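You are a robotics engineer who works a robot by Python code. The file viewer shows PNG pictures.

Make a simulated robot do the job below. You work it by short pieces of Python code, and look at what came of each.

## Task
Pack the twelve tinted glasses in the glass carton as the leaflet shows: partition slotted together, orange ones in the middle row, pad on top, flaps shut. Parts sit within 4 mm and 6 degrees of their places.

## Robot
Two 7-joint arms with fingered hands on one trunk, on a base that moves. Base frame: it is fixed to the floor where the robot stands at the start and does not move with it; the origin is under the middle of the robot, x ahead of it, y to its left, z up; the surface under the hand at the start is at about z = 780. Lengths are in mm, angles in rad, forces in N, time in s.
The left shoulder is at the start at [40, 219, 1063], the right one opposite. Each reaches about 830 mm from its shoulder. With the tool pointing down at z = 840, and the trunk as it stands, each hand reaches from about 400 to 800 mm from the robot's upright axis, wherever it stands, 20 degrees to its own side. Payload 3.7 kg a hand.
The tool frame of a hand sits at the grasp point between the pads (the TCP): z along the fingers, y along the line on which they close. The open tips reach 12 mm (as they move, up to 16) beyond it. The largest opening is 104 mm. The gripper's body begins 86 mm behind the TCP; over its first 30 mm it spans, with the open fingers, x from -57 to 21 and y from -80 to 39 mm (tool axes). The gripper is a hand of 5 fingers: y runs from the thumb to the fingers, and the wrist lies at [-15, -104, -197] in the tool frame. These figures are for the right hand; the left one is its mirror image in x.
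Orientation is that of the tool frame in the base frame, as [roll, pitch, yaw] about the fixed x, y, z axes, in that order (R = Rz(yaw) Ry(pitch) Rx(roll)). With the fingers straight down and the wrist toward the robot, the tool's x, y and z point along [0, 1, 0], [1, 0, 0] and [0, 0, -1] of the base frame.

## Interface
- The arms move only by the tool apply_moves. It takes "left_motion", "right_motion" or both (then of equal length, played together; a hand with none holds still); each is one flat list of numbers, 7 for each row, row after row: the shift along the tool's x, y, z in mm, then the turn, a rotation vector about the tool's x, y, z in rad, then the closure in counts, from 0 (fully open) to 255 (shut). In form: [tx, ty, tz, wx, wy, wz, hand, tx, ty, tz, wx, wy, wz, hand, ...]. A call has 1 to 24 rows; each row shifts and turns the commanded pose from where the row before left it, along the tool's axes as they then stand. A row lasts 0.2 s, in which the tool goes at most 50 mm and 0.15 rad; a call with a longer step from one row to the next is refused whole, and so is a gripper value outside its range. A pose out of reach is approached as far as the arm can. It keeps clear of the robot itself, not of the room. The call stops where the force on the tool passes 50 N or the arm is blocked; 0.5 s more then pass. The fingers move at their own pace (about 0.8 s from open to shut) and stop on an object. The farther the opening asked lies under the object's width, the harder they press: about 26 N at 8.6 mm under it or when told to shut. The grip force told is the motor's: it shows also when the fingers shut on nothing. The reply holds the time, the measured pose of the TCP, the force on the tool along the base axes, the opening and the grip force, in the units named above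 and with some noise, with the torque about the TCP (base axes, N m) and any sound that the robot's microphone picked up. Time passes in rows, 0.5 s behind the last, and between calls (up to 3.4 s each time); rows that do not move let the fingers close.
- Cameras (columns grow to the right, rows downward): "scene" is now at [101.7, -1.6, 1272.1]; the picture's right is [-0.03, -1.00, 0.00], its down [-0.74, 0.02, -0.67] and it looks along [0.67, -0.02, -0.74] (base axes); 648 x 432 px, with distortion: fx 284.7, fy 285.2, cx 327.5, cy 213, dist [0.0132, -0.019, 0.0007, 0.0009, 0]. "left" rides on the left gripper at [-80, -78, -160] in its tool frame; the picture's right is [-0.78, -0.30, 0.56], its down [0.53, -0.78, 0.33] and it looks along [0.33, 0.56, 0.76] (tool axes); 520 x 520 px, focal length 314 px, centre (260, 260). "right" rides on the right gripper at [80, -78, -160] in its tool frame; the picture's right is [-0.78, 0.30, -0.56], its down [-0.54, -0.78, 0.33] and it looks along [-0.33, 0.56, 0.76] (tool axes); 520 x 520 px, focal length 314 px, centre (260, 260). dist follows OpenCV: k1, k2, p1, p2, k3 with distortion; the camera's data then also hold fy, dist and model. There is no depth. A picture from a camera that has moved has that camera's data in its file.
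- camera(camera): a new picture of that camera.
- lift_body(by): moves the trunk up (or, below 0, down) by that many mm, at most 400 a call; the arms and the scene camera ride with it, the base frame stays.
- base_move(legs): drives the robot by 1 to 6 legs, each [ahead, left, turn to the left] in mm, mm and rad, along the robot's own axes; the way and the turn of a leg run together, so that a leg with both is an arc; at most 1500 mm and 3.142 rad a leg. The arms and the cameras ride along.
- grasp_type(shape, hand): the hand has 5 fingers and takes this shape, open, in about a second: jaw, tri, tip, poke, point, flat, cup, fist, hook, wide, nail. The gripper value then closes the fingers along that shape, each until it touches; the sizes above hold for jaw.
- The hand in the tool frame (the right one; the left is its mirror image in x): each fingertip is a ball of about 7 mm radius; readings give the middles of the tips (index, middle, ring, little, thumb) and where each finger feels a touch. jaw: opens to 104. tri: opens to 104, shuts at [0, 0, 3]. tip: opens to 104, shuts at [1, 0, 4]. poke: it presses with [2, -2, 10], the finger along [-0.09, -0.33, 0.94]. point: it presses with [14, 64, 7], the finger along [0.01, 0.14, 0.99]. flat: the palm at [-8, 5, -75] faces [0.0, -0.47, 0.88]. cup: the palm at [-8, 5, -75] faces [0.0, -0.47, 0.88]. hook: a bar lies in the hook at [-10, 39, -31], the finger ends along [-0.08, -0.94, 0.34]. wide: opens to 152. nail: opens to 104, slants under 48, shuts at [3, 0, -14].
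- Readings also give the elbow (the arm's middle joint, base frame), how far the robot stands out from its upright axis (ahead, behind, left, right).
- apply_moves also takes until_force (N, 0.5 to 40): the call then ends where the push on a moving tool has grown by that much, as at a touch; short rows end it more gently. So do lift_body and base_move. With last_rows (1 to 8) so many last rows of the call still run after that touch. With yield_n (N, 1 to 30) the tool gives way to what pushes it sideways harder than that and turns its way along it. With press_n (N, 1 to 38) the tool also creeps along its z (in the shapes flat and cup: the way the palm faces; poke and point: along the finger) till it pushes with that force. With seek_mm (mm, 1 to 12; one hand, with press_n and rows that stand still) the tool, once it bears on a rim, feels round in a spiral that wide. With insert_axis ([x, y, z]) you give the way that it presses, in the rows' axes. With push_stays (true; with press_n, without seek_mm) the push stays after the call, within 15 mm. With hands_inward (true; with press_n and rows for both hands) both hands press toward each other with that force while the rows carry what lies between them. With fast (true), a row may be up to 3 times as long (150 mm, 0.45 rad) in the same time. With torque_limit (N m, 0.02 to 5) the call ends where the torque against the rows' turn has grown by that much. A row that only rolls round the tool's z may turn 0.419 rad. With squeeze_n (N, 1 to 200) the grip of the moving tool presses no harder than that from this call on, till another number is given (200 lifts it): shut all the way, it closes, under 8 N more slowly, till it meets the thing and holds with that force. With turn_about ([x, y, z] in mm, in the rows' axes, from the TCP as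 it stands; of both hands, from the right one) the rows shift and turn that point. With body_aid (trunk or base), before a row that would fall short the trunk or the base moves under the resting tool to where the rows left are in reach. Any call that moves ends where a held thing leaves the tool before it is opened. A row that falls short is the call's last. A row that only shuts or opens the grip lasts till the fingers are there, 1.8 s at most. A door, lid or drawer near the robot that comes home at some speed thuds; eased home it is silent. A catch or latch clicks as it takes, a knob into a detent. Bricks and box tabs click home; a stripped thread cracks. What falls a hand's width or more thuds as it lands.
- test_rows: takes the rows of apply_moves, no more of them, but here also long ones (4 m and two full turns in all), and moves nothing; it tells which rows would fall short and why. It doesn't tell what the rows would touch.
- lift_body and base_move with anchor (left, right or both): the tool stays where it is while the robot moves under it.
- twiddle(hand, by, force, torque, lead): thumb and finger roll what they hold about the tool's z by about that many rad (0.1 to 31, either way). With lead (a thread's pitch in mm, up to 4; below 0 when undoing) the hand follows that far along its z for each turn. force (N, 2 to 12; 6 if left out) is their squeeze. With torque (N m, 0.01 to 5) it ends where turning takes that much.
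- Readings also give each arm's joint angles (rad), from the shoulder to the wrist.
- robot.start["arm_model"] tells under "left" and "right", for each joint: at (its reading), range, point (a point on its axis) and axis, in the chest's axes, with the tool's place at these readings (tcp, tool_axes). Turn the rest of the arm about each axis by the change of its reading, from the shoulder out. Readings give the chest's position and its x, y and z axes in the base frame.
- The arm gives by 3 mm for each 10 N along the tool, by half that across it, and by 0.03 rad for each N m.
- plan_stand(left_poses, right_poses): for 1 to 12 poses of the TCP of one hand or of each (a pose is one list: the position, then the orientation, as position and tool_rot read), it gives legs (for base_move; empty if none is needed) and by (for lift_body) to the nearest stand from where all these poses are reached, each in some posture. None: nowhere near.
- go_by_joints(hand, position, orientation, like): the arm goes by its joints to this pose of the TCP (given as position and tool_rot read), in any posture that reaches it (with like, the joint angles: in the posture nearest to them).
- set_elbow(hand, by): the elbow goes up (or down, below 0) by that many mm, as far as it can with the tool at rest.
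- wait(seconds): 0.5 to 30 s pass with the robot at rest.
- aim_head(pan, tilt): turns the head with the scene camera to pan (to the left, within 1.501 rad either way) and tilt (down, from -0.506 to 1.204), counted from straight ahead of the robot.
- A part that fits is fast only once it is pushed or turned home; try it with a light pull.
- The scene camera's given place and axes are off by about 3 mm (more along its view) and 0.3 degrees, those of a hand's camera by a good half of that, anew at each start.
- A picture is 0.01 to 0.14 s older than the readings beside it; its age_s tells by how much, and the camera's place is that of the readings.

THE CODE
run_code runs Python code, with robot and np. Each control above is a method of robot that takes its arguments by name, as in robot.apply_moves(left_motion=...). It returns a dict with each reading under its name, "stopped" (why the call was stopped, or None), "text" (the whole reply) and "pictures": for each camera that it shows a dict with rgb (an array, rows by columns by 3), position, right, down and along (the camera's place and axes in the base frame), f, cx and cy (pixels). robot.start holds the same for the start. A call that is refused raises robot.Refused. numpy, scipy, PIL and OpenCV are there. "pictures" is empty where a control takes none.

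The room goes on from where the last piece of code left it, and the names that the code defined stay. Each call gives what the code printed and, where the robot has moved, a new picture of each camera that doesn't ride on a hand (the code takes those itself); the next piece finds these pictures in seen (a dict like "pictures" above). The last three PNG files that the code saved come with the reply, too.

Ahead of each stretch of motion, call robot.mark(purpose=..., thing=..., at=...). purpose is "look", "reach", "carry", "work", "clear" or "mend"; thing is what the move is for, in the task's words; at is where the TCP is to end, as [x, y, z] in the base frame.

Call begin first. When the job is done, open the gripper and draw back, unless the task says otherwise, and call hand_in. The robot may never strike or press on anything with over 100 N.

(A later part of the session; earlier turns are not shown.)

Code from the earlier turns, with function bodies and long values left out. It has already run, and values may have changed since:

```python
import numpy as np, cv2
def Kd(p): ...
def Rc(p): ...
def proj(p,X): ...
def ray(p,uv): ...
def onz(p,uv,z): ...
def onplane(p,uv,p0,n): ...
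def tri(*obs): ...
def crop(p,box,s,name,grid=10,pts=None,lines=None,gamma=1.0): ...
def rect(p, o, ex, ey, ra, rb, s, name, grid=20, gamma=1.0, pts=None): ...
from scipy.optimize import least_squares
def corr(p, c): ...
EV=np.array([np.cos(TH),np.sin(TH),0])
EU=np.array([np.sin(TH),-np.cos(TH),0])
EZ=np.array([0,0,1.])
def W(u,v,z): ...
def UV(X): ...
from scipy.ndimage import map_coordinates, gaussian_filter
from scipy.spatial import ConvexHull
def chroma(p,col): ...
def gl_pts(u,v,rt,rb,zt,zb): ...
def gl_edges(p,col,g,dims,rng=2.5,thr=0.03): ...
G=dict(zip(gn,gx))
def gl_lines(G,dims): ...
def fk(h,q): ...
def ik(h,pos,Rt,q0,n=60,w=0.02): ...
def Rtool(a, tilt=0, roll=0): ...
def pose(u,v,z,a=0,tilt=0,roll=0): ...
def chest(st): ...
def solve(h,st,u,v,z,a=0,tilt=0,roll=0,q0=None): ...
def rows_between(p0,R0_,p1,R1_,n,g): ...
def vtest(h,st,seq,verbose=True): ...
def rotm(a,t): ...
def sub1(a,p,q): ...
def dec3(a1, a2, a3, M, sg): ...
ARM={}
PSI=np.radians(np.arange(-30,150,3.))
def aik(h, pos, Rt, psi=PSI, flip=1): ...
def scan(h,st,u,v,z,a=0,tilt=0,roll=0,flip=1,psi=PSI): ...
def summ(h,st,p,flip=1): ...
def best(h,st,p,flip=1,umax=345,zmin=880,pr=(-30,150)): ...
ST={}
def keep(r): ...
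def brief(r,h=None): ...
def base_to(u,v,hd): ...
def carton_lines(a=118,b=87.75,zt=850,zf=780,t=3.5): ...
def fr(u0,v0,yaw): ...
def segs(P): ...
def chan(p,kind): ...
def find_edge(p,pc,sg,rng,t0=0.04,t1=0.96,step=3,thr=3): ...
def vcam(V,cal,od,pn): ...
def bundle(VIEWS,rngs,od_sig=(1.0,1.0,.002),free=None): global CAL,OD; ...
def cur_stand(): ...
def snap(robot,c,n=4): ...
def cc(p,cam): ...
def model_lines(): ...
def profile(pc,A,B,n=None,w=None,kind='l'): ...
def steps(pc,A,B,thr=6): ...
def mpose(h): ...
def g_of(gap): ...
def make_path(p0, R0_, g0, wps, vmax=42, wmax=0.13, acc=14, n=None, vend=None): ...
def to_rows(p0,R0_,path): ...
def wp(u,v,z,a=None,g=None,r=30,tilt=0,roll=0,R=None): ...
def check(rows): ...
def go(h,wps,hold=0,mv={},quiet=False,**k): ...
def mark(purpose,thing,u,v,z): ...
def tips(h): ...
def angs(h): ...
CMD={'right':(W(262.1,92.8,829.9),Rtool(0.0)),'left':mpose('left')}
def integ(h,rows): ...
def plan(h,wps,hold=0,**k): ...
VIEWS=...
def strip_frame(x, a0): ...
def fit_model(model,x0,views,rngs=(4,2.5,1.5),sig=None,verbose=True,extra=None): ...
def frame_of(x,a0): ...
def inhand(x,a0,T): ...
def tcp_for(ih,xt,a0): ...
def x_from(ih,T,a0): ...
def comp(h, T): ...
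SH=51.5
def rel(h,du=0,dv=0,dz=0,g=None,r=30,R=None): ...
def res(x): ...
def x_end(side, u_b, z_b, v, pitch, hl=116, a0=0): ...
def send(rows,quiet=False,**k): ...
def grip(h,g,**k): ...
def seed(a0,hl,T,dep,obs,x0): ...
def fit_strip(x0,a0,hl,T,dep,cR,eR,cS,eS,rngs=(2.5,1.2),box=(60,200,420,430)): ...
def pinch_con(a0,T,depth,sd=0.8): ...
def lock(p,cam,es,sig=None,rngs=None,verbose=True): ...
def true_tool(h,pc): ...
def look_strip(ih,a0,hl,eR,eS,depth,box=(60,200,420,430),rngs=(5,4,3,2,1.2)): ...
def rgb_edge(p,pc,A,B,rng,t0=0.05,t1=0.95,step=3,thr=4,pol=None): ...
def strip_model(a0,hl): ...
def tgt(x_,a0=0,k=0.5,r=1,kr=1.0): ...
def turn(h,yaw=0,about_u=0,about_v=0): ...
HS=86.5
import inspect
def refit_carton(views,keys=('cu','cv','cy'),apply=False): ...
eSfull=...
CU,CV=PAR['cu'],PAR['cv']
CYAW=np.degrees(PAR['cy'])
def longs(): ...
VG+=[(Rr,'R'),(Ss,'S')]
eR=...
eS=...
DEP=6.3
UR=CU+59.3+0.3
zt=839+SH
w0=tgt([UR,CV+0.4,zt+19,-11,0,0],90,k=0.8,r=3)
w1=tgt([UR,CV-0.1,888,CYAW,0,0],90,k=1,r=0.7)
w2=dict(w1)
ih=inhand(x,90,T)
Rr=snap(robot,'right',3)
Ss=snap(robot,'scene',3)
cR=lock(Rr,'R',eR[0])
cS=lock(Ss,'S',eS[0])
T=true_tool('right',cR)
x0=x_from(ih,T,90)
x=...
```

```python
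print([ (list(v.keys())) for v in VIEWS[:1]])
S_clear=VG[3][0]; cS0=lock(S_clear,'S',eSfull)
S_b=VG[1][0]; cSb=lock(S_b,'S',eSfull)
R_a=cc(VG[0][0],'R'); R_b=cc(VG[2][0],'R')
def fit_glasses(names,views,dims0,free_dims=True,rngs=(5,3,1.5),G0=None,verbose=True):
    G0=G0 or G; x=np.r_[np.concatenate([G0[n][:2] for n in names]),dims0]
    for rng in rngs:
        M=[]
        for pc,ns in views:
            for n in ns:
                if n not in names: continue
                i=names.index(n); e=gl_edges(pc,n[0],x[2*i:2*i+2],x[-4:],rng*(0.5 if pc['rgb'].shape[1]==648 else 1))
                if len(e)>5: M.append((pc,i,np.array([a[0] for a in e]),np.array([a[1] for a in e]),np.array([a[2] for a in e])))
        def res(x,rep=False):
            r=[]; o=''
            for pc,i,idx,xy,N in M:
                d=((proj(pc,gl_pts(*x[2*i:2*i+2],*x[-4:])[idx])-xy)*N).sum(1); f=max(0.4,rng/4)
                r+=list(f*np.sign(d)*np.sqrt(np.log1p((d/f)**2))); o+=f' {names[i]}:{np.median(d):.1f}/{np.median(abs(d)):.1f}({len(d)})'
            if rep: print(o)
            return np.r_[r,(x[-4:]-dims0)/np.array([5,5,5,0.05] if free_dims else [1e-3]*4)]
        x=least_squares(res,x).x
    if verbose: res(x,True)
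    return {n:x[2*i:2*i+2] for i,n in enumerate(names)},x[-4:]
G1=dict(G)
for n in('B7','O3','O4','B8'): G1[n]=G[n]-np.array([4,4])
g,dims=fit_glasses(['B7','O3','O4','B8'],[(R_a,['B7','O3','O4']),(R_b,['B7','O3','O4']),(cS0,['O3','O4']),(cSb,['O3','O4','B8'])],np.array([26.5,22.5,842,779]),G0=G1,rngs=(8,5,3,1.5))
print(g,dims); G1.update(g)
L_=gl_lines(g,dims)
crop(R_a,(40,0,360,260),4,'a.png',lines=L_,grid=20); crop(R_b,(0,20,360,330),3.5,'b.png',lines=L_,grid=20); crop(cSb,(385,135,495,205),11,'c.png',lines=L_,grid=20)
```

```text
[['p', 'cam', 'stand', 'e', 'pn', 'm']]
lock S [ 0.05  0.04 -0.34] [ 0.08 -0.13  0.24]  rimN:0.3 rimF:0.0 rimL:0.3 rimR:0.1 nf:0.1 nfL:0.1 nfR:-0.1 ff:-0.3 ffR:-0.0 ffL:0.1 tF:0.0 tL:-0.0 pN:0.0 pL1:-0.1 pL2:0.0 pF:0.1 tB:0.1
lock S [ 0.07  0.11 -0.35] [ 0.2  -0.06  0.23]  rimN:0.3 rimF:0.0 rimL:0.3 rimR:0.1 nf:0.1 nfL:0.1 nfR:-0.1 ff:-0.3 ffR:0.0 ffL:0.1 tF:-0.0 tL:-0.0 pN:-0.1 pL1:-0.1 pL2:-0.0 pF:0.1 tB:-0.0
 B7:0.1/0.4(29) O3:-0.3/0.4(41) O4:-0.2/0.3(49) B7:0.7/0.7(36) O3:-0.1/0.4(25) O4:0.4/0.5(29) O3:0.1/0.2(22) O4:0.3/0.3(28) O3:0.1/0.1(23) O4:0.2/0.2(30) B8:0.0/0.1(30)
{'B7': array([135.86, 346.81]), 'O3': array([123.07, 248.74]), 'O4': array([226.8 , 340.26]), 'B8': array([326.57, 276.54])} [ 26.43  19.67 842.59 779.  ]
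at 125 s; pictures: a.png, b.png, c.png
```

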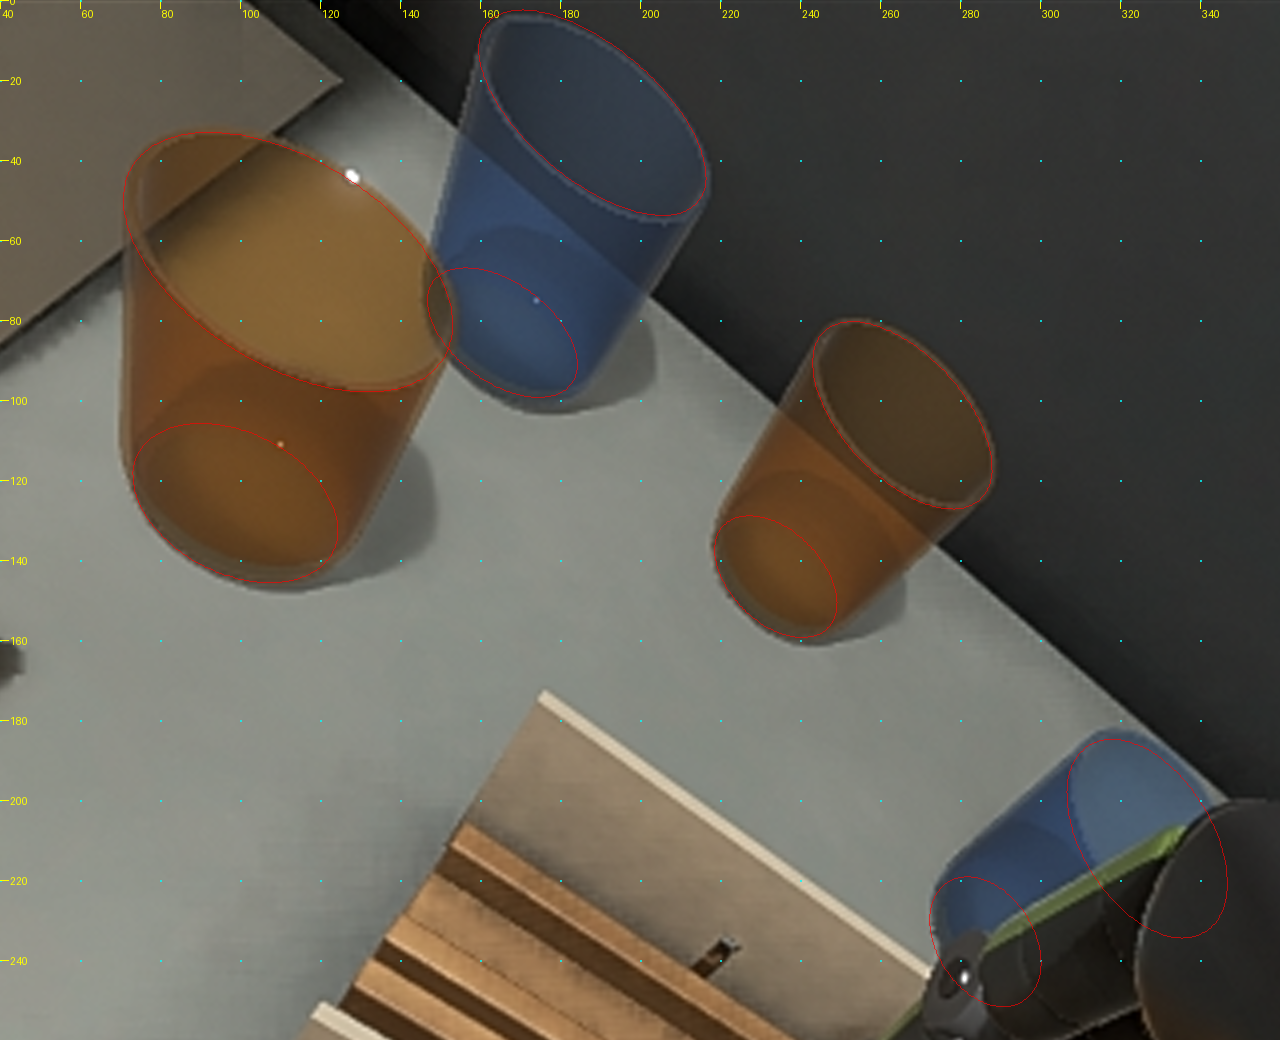

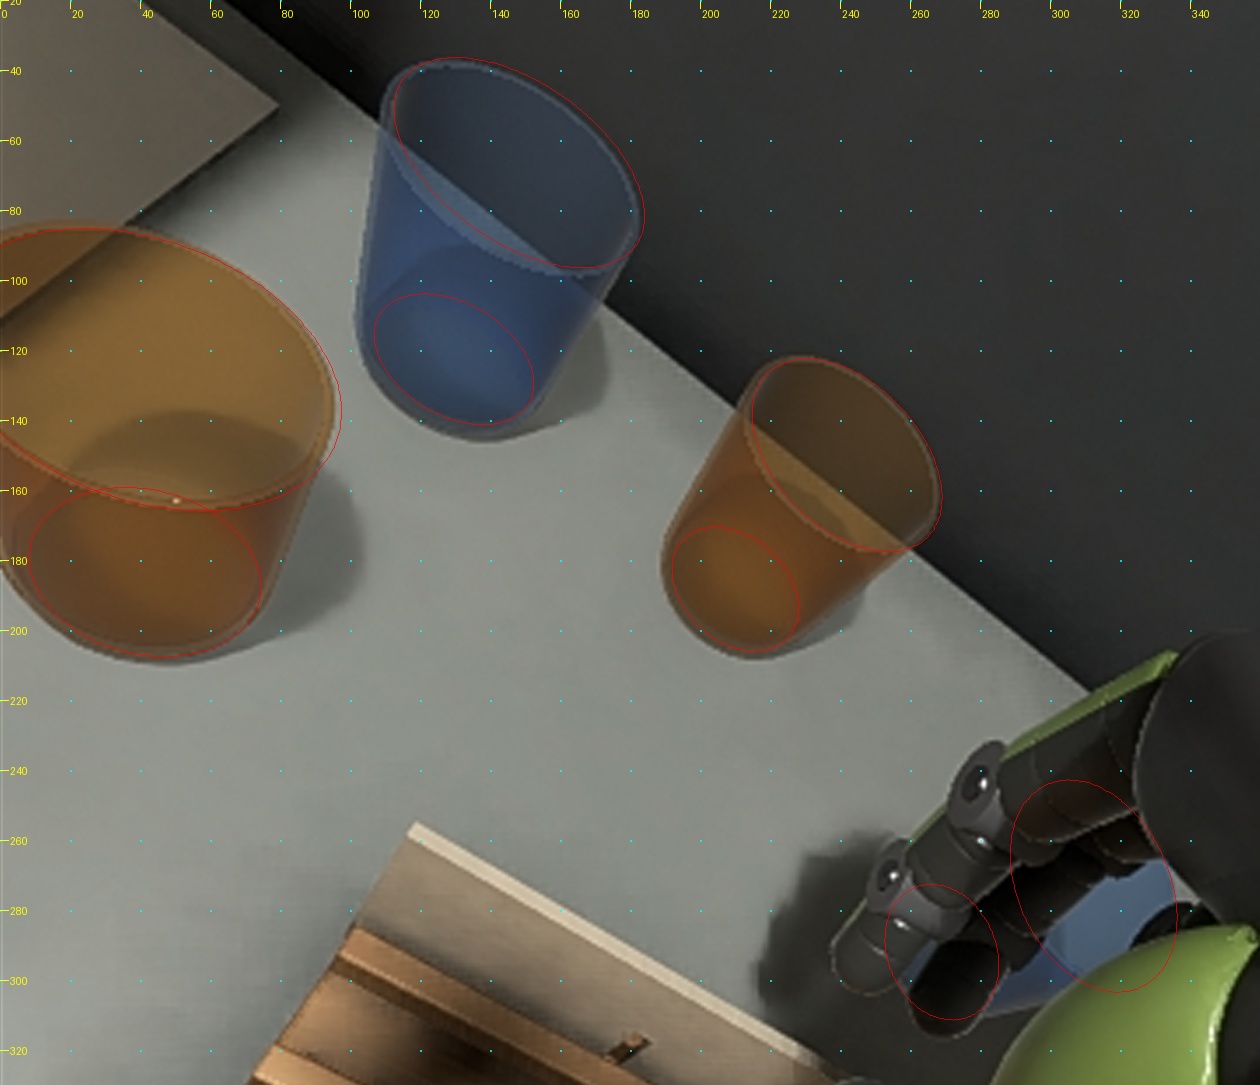

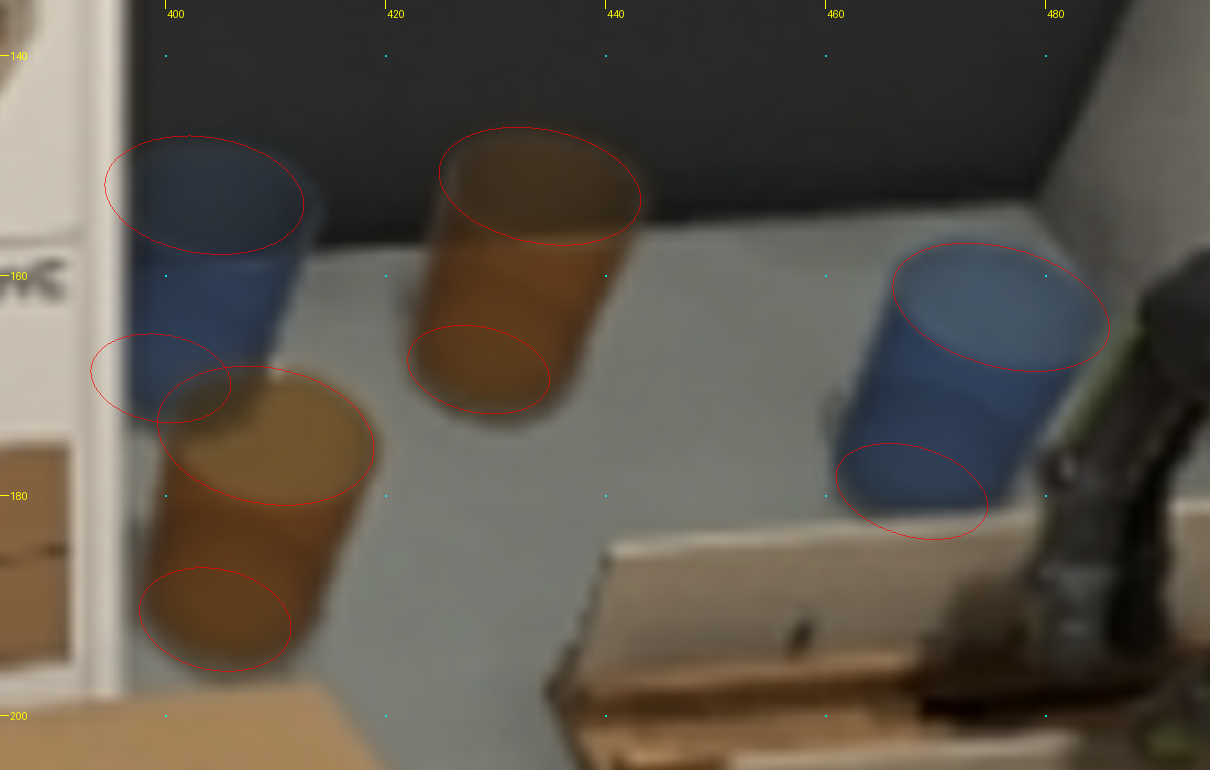

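```python
NA=72; ANG=np.linspace(0,2*np.pi,NA,endpoint=False); CIRC=np.cos(ANG)[:,None]*EU+np.sin(ANG)[:,None]*EV
def gpts(x,d):
    # x: u,v,ztop,tilt_u,tilt_v (mm offset of the bottom per height) ; d: rt, rb, h
    c=W(x[0],x[1],x[2]); ax=-EZ+np.radians(x[3])*EU+np.radians(x[4])*EV; ax/=np.linalg.norm(ax)
    ci=CIRC-np.outer(CIRC@ax,ax); ci/=np.linalg.norm(ci,axis=1)[:,None]
    rr=lambda s: d[0]+(d[1]-d[0])*s/d[2]
    return np.r_[c+d[0]*ci, c+ax*(d[2]-2.5)+rr(d[2]-2.5)*ci, c+ax*d[2]+(d[1]-2.0)*ci]
def logim(p):
    if 'lg' not in p: p['lg']=[gaussian_filter(np.log(p['rgb'][...,k].astype(float)+10),0.55) for k in range(3)]
    return p['lg']
def g_edges(pc,x,d,rng,mask=None,thr=0.035,step=2.5):
    P=gpts(x,d); q=proj(pc,P); h=ConvexHull(q).vertices; cen=q.mean(0); out=[]; LG=logim(pc); ss=np.arange(-rng,rng+.01,0.1)
    for k,i in enumerate(h):
        j=h[(k+1)%len(h)]; t=q[j]-q[i]; l=np.linalg.norm(t)
        if l<1e-6: continue
        n=np.array([t[1],-t[0]])/l
        if n@(q[i]-cen)<0: n=-n
        m=max(1,int(l/step))
        for s in (np.arange(m)+0.5)/m:
            q0=q[i]+s*t; xy=q0+ss[:,None]*n
            if xy.min()<1 or xy[:,0].max()>LG[0].shape[1]-2 or xy[:,1].max()>LG[0].shape[0]-2: continue
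            if mask is not None and mask[int(q0[1]+.5),int(q0[0]+.5)]: continue
            g=np.sqrt(sum(np.gradient(map_coordinates(C,[xy[:,1],xy[:,0]],order=3,prefilter=False),0.1)**2 for C in LG))
            pk=[a for a in range(1,len(ss)-1) if g[a]>=g[a-1] and g[a]>=g[a+1] and g[a]>max(thr,0.45*g.max())]
            if pk: a=min(pk,key=lambda a:abs(ss[a]-0.3)); out.append((i,j,s,xy[a],n,min(1,l/m/step)))
    return out
def fit_g(xs_,views,d0,sig,dsig=(1e-3,)*3,rngs=(4,2.5,1.5),verbose=True,extra=None):
    names=list(xs_); x0=np.r_[np.concatenate([xs_[n] for n in names]),d0]; x=x0.copy(); S=np.r_[np.tile(sig,len(names)),dsig]
    for rng in rngs:
        M=[]
        for v in views:
            pc,ns=v[:2]
            for n in ns:
                if n not in names: continue
                i=names.index(n); e=g_edges(pc,x[5*i:5*i+5],x[-3:],max(1.2,rng*(0.55 if pc['rgb'].shape[1]==648 else 1)),v[2] if len(v)>2 else None)
                if len(e)>5: M.append((pc,i)+tuple(np.array([a[k] for a in e]) for k in range(6)))
        def res(x,rep=False):
            r=[]; o=''
            for pc,i,a,b,s,xy,N,w in M:
                P=gpts(x[5*i:5*i+5],x[-3:]); d=((proj(pc,P[a]+s[:,None]*(P[b]-P[a]))-xy)*N).sum(1); f=max(0.4,rng/4)
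                r+=list(np.sqrt(w)*f*np.sign(d)*np.sqrt(np.log1p((d/f)**2))/0.6); o+=f' {names[i]}:{np.median(d):.1f}/{np.median(abs(d)):.1f}({len(d)})'
            if rep: print(o)
            return np.r_[r,(x-x0)/S,extra(x) if extra else []]
        s_=least_squares(res,x,x_scale='jac'); x=s_.x
    if verbose: res(x,True)
    return {n:x[5*i:5*i+5] for i,n in enumerate(names)},x[-3:]
def glines(X,d):
    L=[]
    for x in X.values():
        P=gpts(x,d); L+=[np.r_[P[:NA],P[:1]],np.r_[P[NA:2*NA],P[NA:NA+1]]]
    return L
GD=np.array([26.5,22.3,63.6])
X={n:np.r_[G1[n],842.6,0,0] for n in('B7','O3','O4')}
for nm,pc in(('a',R_a),('b',R_b)):
    Xa,da=fit_g(X,[(pc,['B7','O3','O4'])],GD,[5,5,1e-3,1e-3,1e-3],(2,2,2)); print(Xa,da)
    crop(pc,(0,0,330,230),4,nm+'.png',lines=glines(Xa,da),grid=20)
XL={n:np.r_[G[n],842.6,0,0] for n in('B1','B2','O1','B3','O2','B4','B5','B6')}
XL,dl=fit_g(XL,[(cS0,list(XL)),(cSb,list(XL))],GD,[8,8,1e-3,1e-3,1e-3],(2,2,2),rngs=(8,6,4,2.5,1.5)); print(XL,dl)
crop(cS0,(195,205,335,385),7,'c.png',lines=glines(XL,dl),grid=20)
```

```text
B7:-0.0/0.2(115) O3:0.0/0.3(107) O4:0.0/0.2(109)
{'B7': array([136.96, 345.82, 842.6 ,  -0.  ,   0.  ]), 'O3': array([123.21, 249.72, 842.6 ,   0.  ,   0.  ]), 'O4': array([226.92, 341.82, 842.6 ,   0.  ,   0.  ])} [27.1  22.39 65.08]
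 B7:0.0/0.2(111) O3:-0.1/0.3(82) O4:-0.0/0.2(108)
{'B7': array([135.5 , 343.62, 842.6 ,   0.  ,   0.  ]), 'O3': array([121.58, 248.22, 842.6 ,   0.  ,   0.  ]), 'O4': array([225.32, 339.32, 842.6 ,   0.  ,   0.  ])} [27.14 20.85 66.88]
 B1:0.0/0.1(76) B2:0.0/0.1(84) O1:0.2/0.3(81) B3:0.0/0.1(76) O2:0.1/0.2(82) B4:0.0/0.1(84) B5:-0.1/0.1(82) B6:-0.0/0.1(80) B1:0.0/0.1(76) B2:0.1/0.1(84) O1:0.2/0.2(83) B3:0.0/0.1(77) O2:0.1/0.2(82) B4:-0.0/0.1(84) B5:-0.1/0.2(82) B6:-0.1/0.1(80)
{'B1': array([-348.36,   70.94,  842.6 ,    0.  ,   -0.  ]), 'B2': array([-278.32,   83.7 ,  842.6 ,    0.  ,    0.  ]), 'O1': array([-199.89,   99.84,  842.6 ,    0.  ,    0.  ]), 'B3': array([-224.71,   16.57,  842.6 ,    0.  ,    0.  ]), 'O2': array([-189.99,  -63.98,  842.6 ,    0.  ,    0.  ]), 'B4': array([-347.58,  -70.96,  842.6 ,   -0.  ,   -0.  ]), 'B5': array([-311.08, -154.41,  842.6 ,    0.  ,   -0.  ]), 'B6': array([-228.42, -144.73,  842.6 ,    0.  ,   -0.  ])} [26.3  21.6  64.33]
at 125 s; pictures: a.png, b.png, c.png
```

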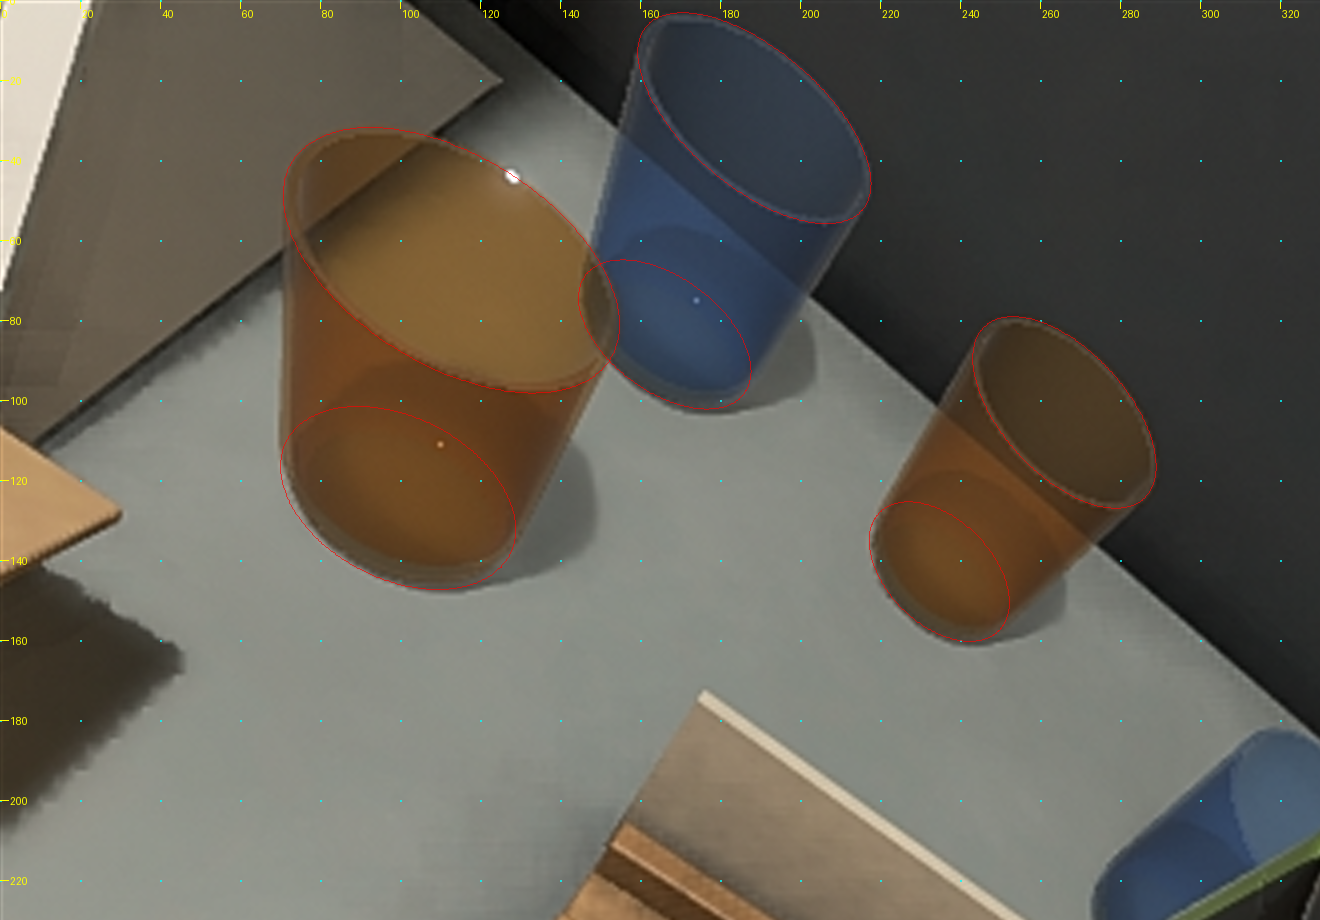

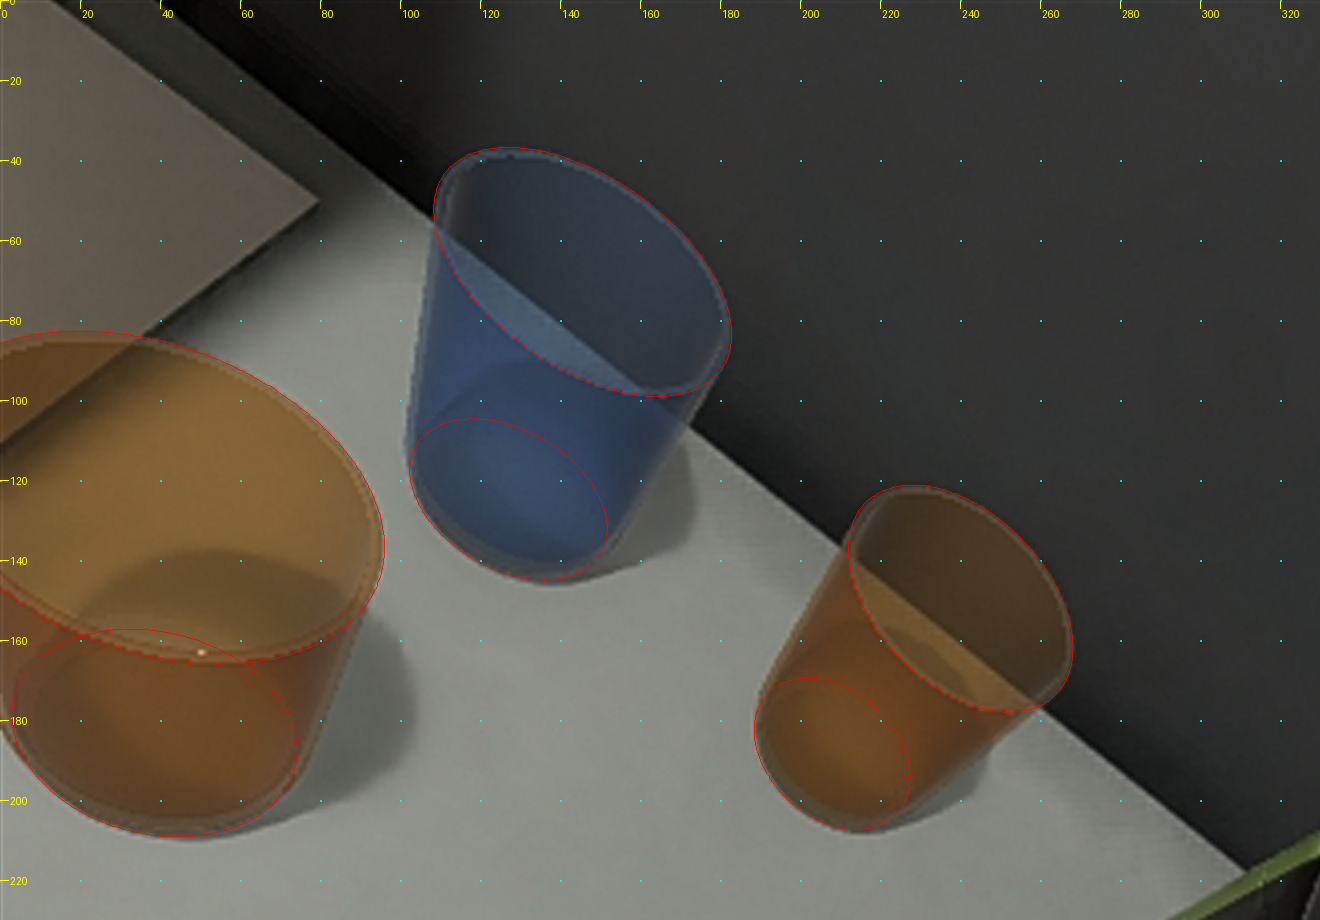

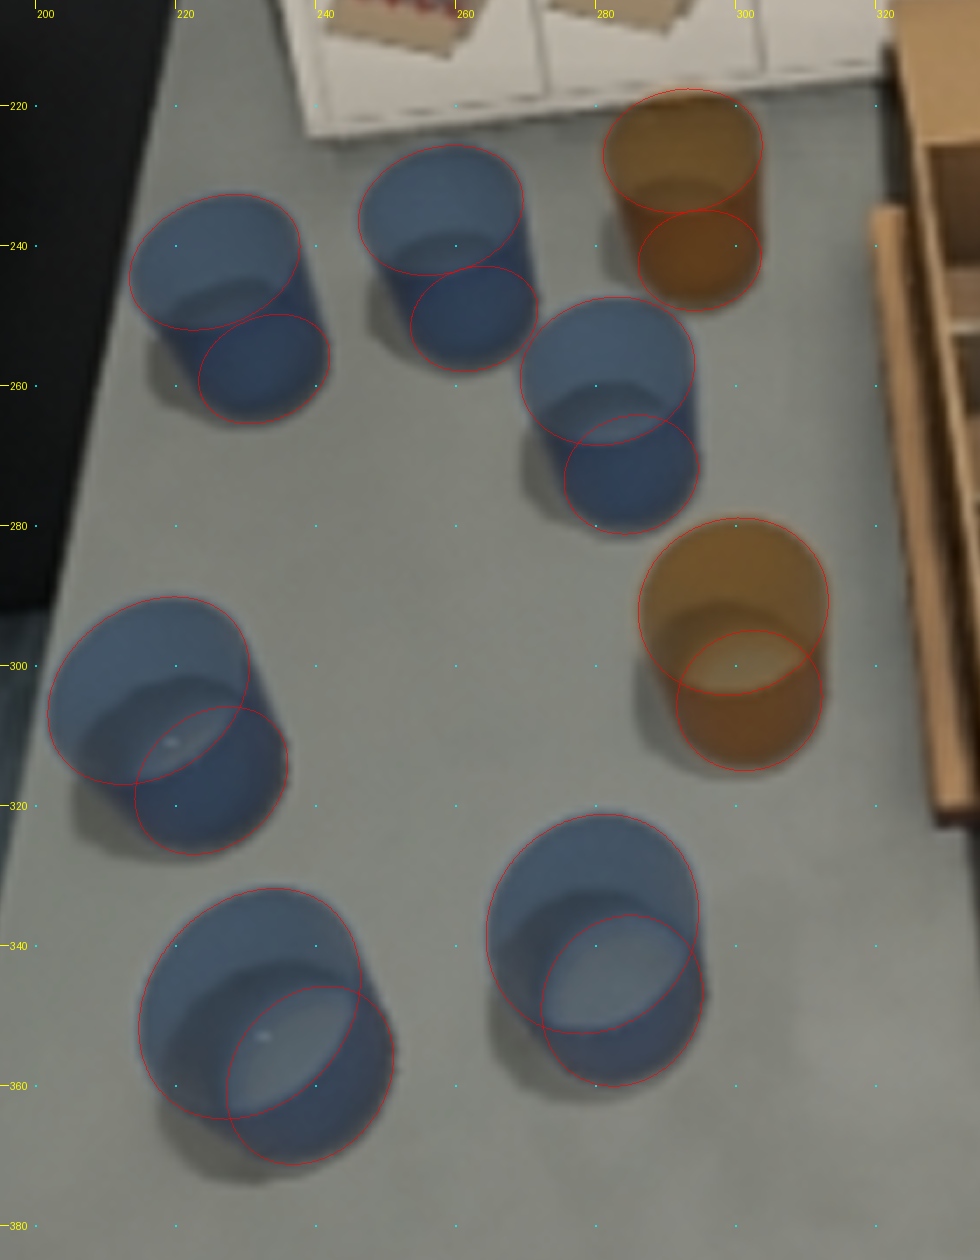

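```python
GD=np.array([26.7,22.0,64.0])
GP={n:v[:2] for n,v in XL.items()}; GP.update(B7=np.array([136.5,345.]),O3=np.array([122.7,249.]),O4=np.array([226.5,340.7]),B8=np.array([326.6,276.5]))
print(ST['trunk travel left (down, up)'],ST['stands out'])
print('prop corner',UV(onz(R_a,(125.5,20),779)),UV(onz(R_b,(79.5,50),779)),'prop foot',UV(onz(R_a,(12,109),779)),UV(onz(R_b,(0,109),779)))
print(UV(tri((R_a,(125.5,20)),(R_b,(79.5,50)))) if False else '')
crop(R_a,(300,100,520,260),5,'a.png',grid=20,gamma=0.6); crop(R_b,(280,130,520,290),5,'b.png',grid=20,gamma=0.6); crop(cSb,(380,0,600,200),5,'c.png',grid=20,gamma=0.6)
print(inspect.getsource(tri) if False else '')
```

```text
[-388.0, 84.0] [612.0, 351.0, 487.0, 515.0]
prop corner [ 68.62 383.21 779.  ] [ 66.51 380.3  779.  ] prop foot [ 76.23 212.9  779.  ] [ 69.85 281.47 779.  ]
at 125 s; pictures: a.png, b.png, c.png
```

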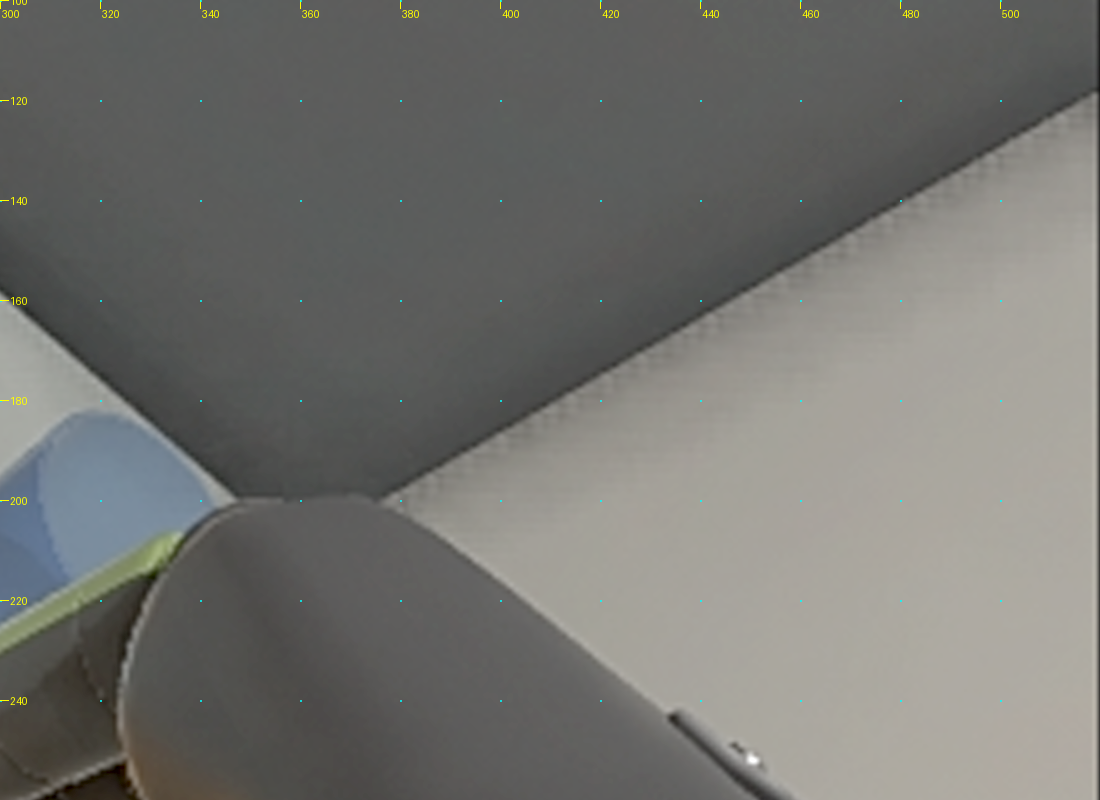

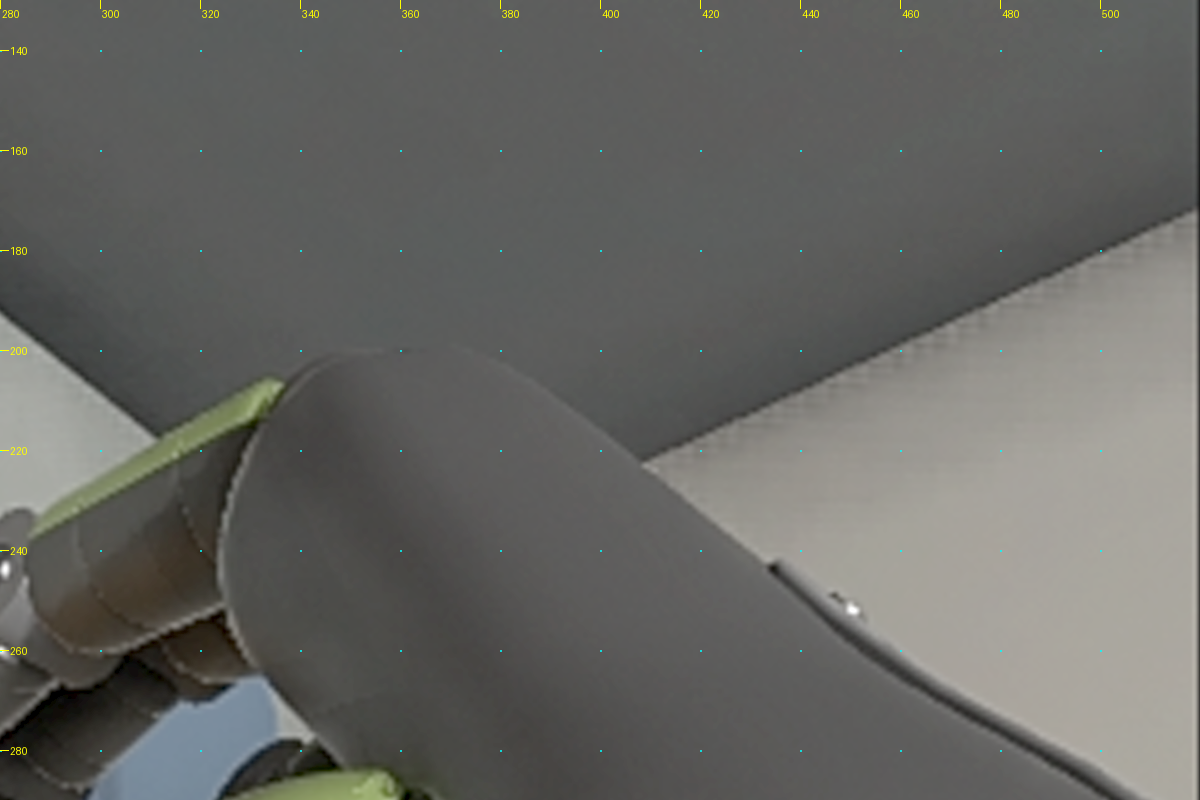

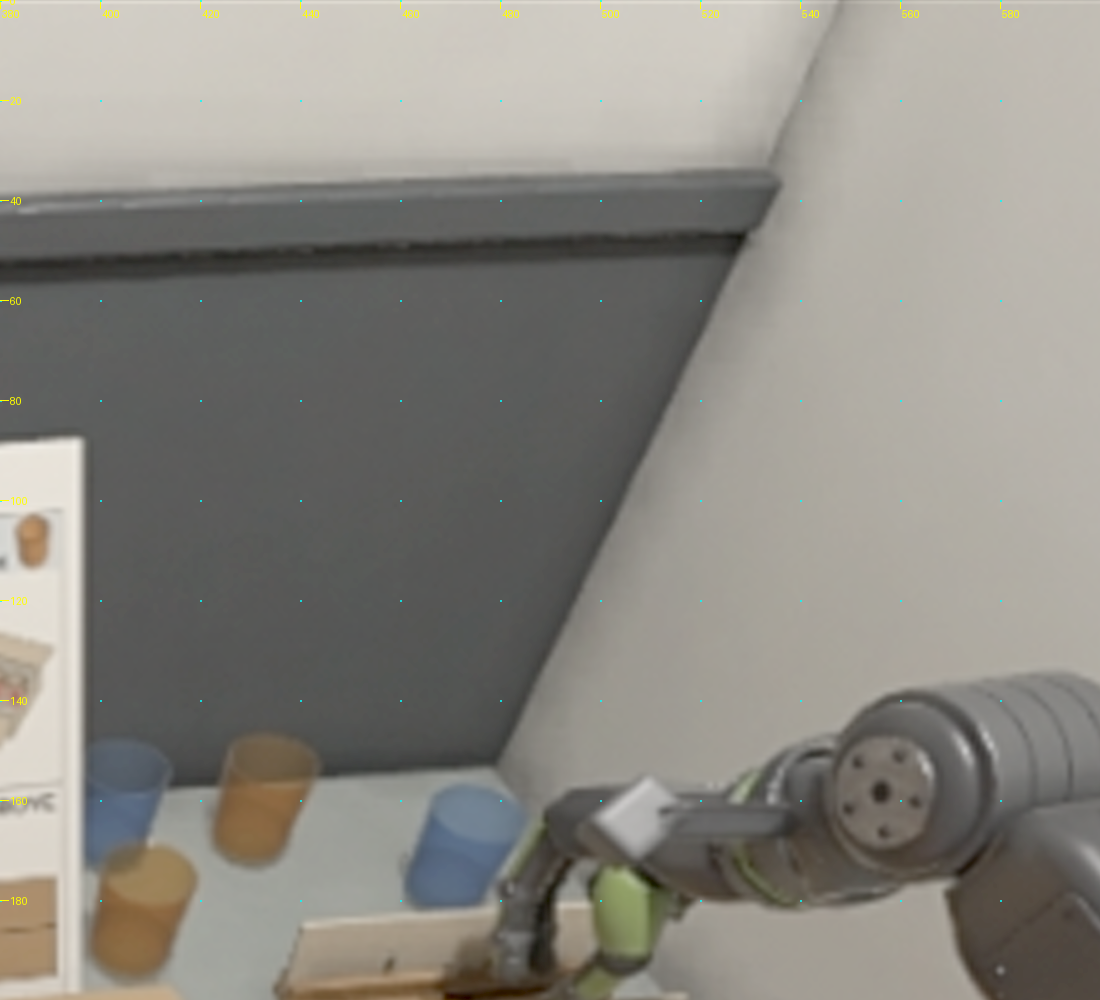

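```python
obs=[(R_a,[(376.5,199.5),(519,118.3)]),(R_b,[(408.5,222.3),(519,172)]),(cSb,[(480,151.5),(526,52)])]
def res(x):
    r=[]
    for pc,pp in obs:
        q=proj(pc,[W(x[0],x[1],z) for z in np.linspace(700,1200,400)])
        for p in pp:
            k=np.linalg.norm(q-p,axis=1).argmin(); k=min(k,398); t=q[k+1]-q[k]; t/=np.linalg.norm(t); r.append(t[0]*(p[1]-q[k][1])-t[1]*(p[0]-q[k][0]))
    return r
s=least_squares(res,[440,405]); print('corner',s.x,s.fun, np.sqrt(np.diag(np.linalg.inv(s.jac.T@s.jac)))*0.5)
def cell(c,r_): return np.array([CU+(c-2.5)*59.3,CV+(2-r_)*59.2])
import itertools,time
PR=[(*GP['B8'],841,20),(*GP['B7'],841,25),(*GP['B7'],920,25),(*GP['O4'],841,25),(*GP['O4'],920,25),(*GP['O3'],841,10)]+[(*cell(4,1),845,45),(*cell(3,1),845,60),(*cell(4,2),845,30),(*cell(3,2),845,45),(*cell(4,1),935,45),(*cell(3,2),935,45),(*cell(3,1),935,60)]
PL=[(*GP['B1'],841,-40),(*GP['B2'],841,-40),(*GP['O1'],841,-40),(*GP['O2'],841,-60),(*GP['O2'],935,-60)]+[(*cell(1,1),845,-45),(*cell(2,1),845,-60),(*cell(1,2),845,-30),(*cell(2,2),845,-45),(*cell(1,2),935,-30)]
out=[]; t0=time.time()
for st in itertools.product((-200,-160,-120,-80),(-380,-410,-440),(0,10,20,30),(60,120,170)):
    a=[best('right',st,p,-1) for p in PR]
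    if min(a)<0.1: continue
    b=[best('left',st,p,1,umax=1e4) for p in PL]
    out.append((min(min(a),min(b)),st,round(min(a),2),int(np.argmin(a)),round(min(b),2),int(np.argmin(b))))
out.sort(key=lambda t:-t[0]); print(time.time()-t0)
for o in out[:20]: print(o)
```

```text
corner [433.81 416.26] [-0.28  0.2  -0.31  0.32  0.28 -0.43] [2.78 3.77]
4.6763916015625
(np.float64(0.10032459094509294), (-80, -380, 10, 170), np.float64(0.1), 11, np.float64(0.24), 4)
at 125 s; pictures: none, as the robot has not moved
```

```python
def det(h,st,p,umax=350):
    fl=-1 if h=='right' else 1
    r=scan(h,st,*p,flip=fl)
    if r is None: return ' far  '
    q,el,m=r; mm=m.min(1); ps=np.degrees(PSI); ok=(el[:,0]<umax)&(el[:,2]>880)&(ps>=-30)&(ps<=150)
    if not ok.any(): return ' elb  '
    k=np.where(ok,mm,-9).argmax(); return f'{mm[k]:.2f}j{m[k].argmin()+1}'
for st in [(-175,-430,-5,90),(-160,-380,0,60),(-160,-380,10,60),(-160,-380,10,120),(-160,-400,20,60),(-160,-400,20,120),(-140,-430,20,60),(-140,-430,30,60),(-140,-430,30,120),(-100,-380,0,60),(-100,-380,0,120),(-80,-380,10,170),(-100,-400,10,90),(-60,-380,0,90)]:
    print(st,'R',' '.join(det('right',st,p) for p in PR),'\n      L',' '.join(det('left',st,p) for p in PL))
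print(ARM['right']['rg'],ST['right_joint angles'],ST['left_joint angles'])
```

```text
(-175, -430, -5, 90) R  far    far    far    far    far   0.74j4 0.81j4 0.87j4 0.48j4 0.51j4 0.75j4 0.45j4 0.81j4 
      L 0.62j4 0.67j4 0.80j4 0.29j4 0.22j4 0.78j2 0.62j2 0.59j4 0.62j2 0.52j4
(-160, -380, 0, 60) R  far    far    far    far    far   1.12j3 0.49j4 0.54j4 0.19j4 0.22j4 0.45j4 0.18j4 0.50j4 
      L 0.47j4 0.51j4 0.63j4 0.14j4 0.09j4 0.65j4 0.60j2 0.44j4 0.56j2 0.40j4
(-160, -380, 10, 60) R 0.60j4 0.70j4 0.76j4 0.30j4 0.44j4 1.00j4 0.37j4 0.40j4 0.08j4 0.10j4 0.33j4 0.05j4 0.37j4 
      L 0.63j4 0.67j4 0.80j4 0.27j4 0.23j4 0.55j2 0.39j2 0.52j2 0.39j2 0.51j2
(-160, -380, 10, 120) R 0.42j4 0.56j4 0.73j4  far   0.36j4 1.07j4 0.44j4 0.48j4 0.17j4 0.19j4 0.35j4 0.07j4 0.38j4 
      L 0.70j4 0.75j4 0.78j2 0.36j4 0.25j4 0.54j2 0.38j2 0.53j2 0.40j2 0.51j2
(-160, -400, 20, 60) R 0.64j4 0.80j4 0.86j4 0.46j4 0.55j4 0.95j4 0.34j4 0.36j4 0.06j4 0.07j4 0.30j4 0.02j4 0.33j4 
      L 0.89j4 0.76j2 0.54j2 0.48j4 0.44j4 0.33j2 0.15j2 0.34j2 0.21j2 0.34j2
(-160, -400, 20, 120) R 0.48j4 0.68j4 0.83j4  far   0.50j4 1.02j4 0.42j4 0.44j4 0.15j4 0.16j4 0.32j4 0.04j4 0.34j4 
      L 0.91j2 0.74j2 0.52j2 0.56j4 0.46j4 0.32j2 0.14j2 0.35j2 0.21j2 0.34j2
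(-140, -430, 20, 60) R 0.44j4 0.53j4 0.61j4  far    far   1.07j4 0.42j4 0.46j4 0.12j4 0.15j4 0.38j4 0.10j4 0.42j4 
      L 0.90j2 0.73j2 0.52j2 0.58j4 0.54j4 0.34j2 0.15j2 0.38j2 0.24j2 0.38j2
(-140, -430, 30, 60) R 0.64j4 0.81j4 0.87j4 0.47j4 0.56j4 0.94j4 0.34j4 0.36j4 0.06j4 0.06j4 0.30j4 0.02j4 0.32j4 
      L 0.63j2 0.48j2 0.27j2 0.59j2 0.59j2 0.12j2 -0.09j2 0.20j2 0.06j2 0.20j2
(-140, -430, 30, 120) R 0.47j4 0.69j4 0.83j4  far   0.51j4 1.02j4 0.42j4 0.44j4 0.15j4 0.16j4 0.32j4 0.03j4 0.34j4 
      L 0.60j2 0.45j2 0.24j2 0.58j2 0.59j2 0.10j2 -0.11j2 0.21j2 0.06j2 0.20j2
(-100, -380, 0, 60) R 0.64j4 0.33j4 0.46j4  far    far   1.08j3 0.44j4 0.52j4 0.14j4 0.20j4 0.40j4 0.16j4 0.48j4 
      L 0.53j4 0.52j4 0.58j4 0.09j4 0.04j4 0.53j4 0.71j4 0.30j4 0.45j4 0.26j4
(-100, -380, 0, 120) R 0.47j4  far   0.39j4  far    far   1.09j3 0.51j4 0.59j4 0.23j4 0.29j4 0.41j4 0.18j4 0.49j4 
      L 0.60j4 0.59j4 0.66j4 0.18j4 0.06j4 0.61j4 0.77j2 0.38j4 0.52j4 0.28j4
(-80, -380, 10, 170) R 0.76j4 0.56j4 0.80j4 0.31j4 0.66j4 1.11j4 0.47j4 0.54j4 0.22j4 0.27j4 0.31j4 0.10j4 0.39j4 
      L 0.86j4 0.85j4 0.90j4 0.41j4 0.24j4 0.76j2 0.60j2 0.56j4 0.65j2 0.42j4
(-100, -400, 10, 90) R 0.70j4 0.54j4 0.67j4  far   0.45j4 1.08j4 0.41j4 0.48j4 0.12j4 0.18j4 0.34j4 0.10j4 0.41j4 
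      L 0.79j4 0.79j4 0.87j4 0.33j4 0.26j4 0.70j2 0.54j2 0.53j4 0.57j2 0.47j4
(-60, -380, 0, 90) R 0.76j4 0.30j4 0.51j4  far   0.35j4 1.04j2 0.45j4 0.55j4 0.17j4 0.25j4 0.39j4 0.18j4 0.49j4 
      L 0.62j4 0.58j4 0.61j4 0.13j4 0.04j4 0.51j4 0.67j4 0.27j4 0.40j4 0.19j4
[[-1.15  2.97]
 [-0.4   2.57]
 [-2.57  2.57]
 [ 0.03  2.51]
 [-2.86  2.86]
 [-2.01  2.01]
 [-3.    3.  ]] [0.686, 0.792, -0.693, 1.635, 1.614, -1.395, -1.073] [1.477, 0.677, -0.674, 1.651, 1.007, -1.934, 0.609]
at 125 s; pictures: none, as the robot has not moved
```

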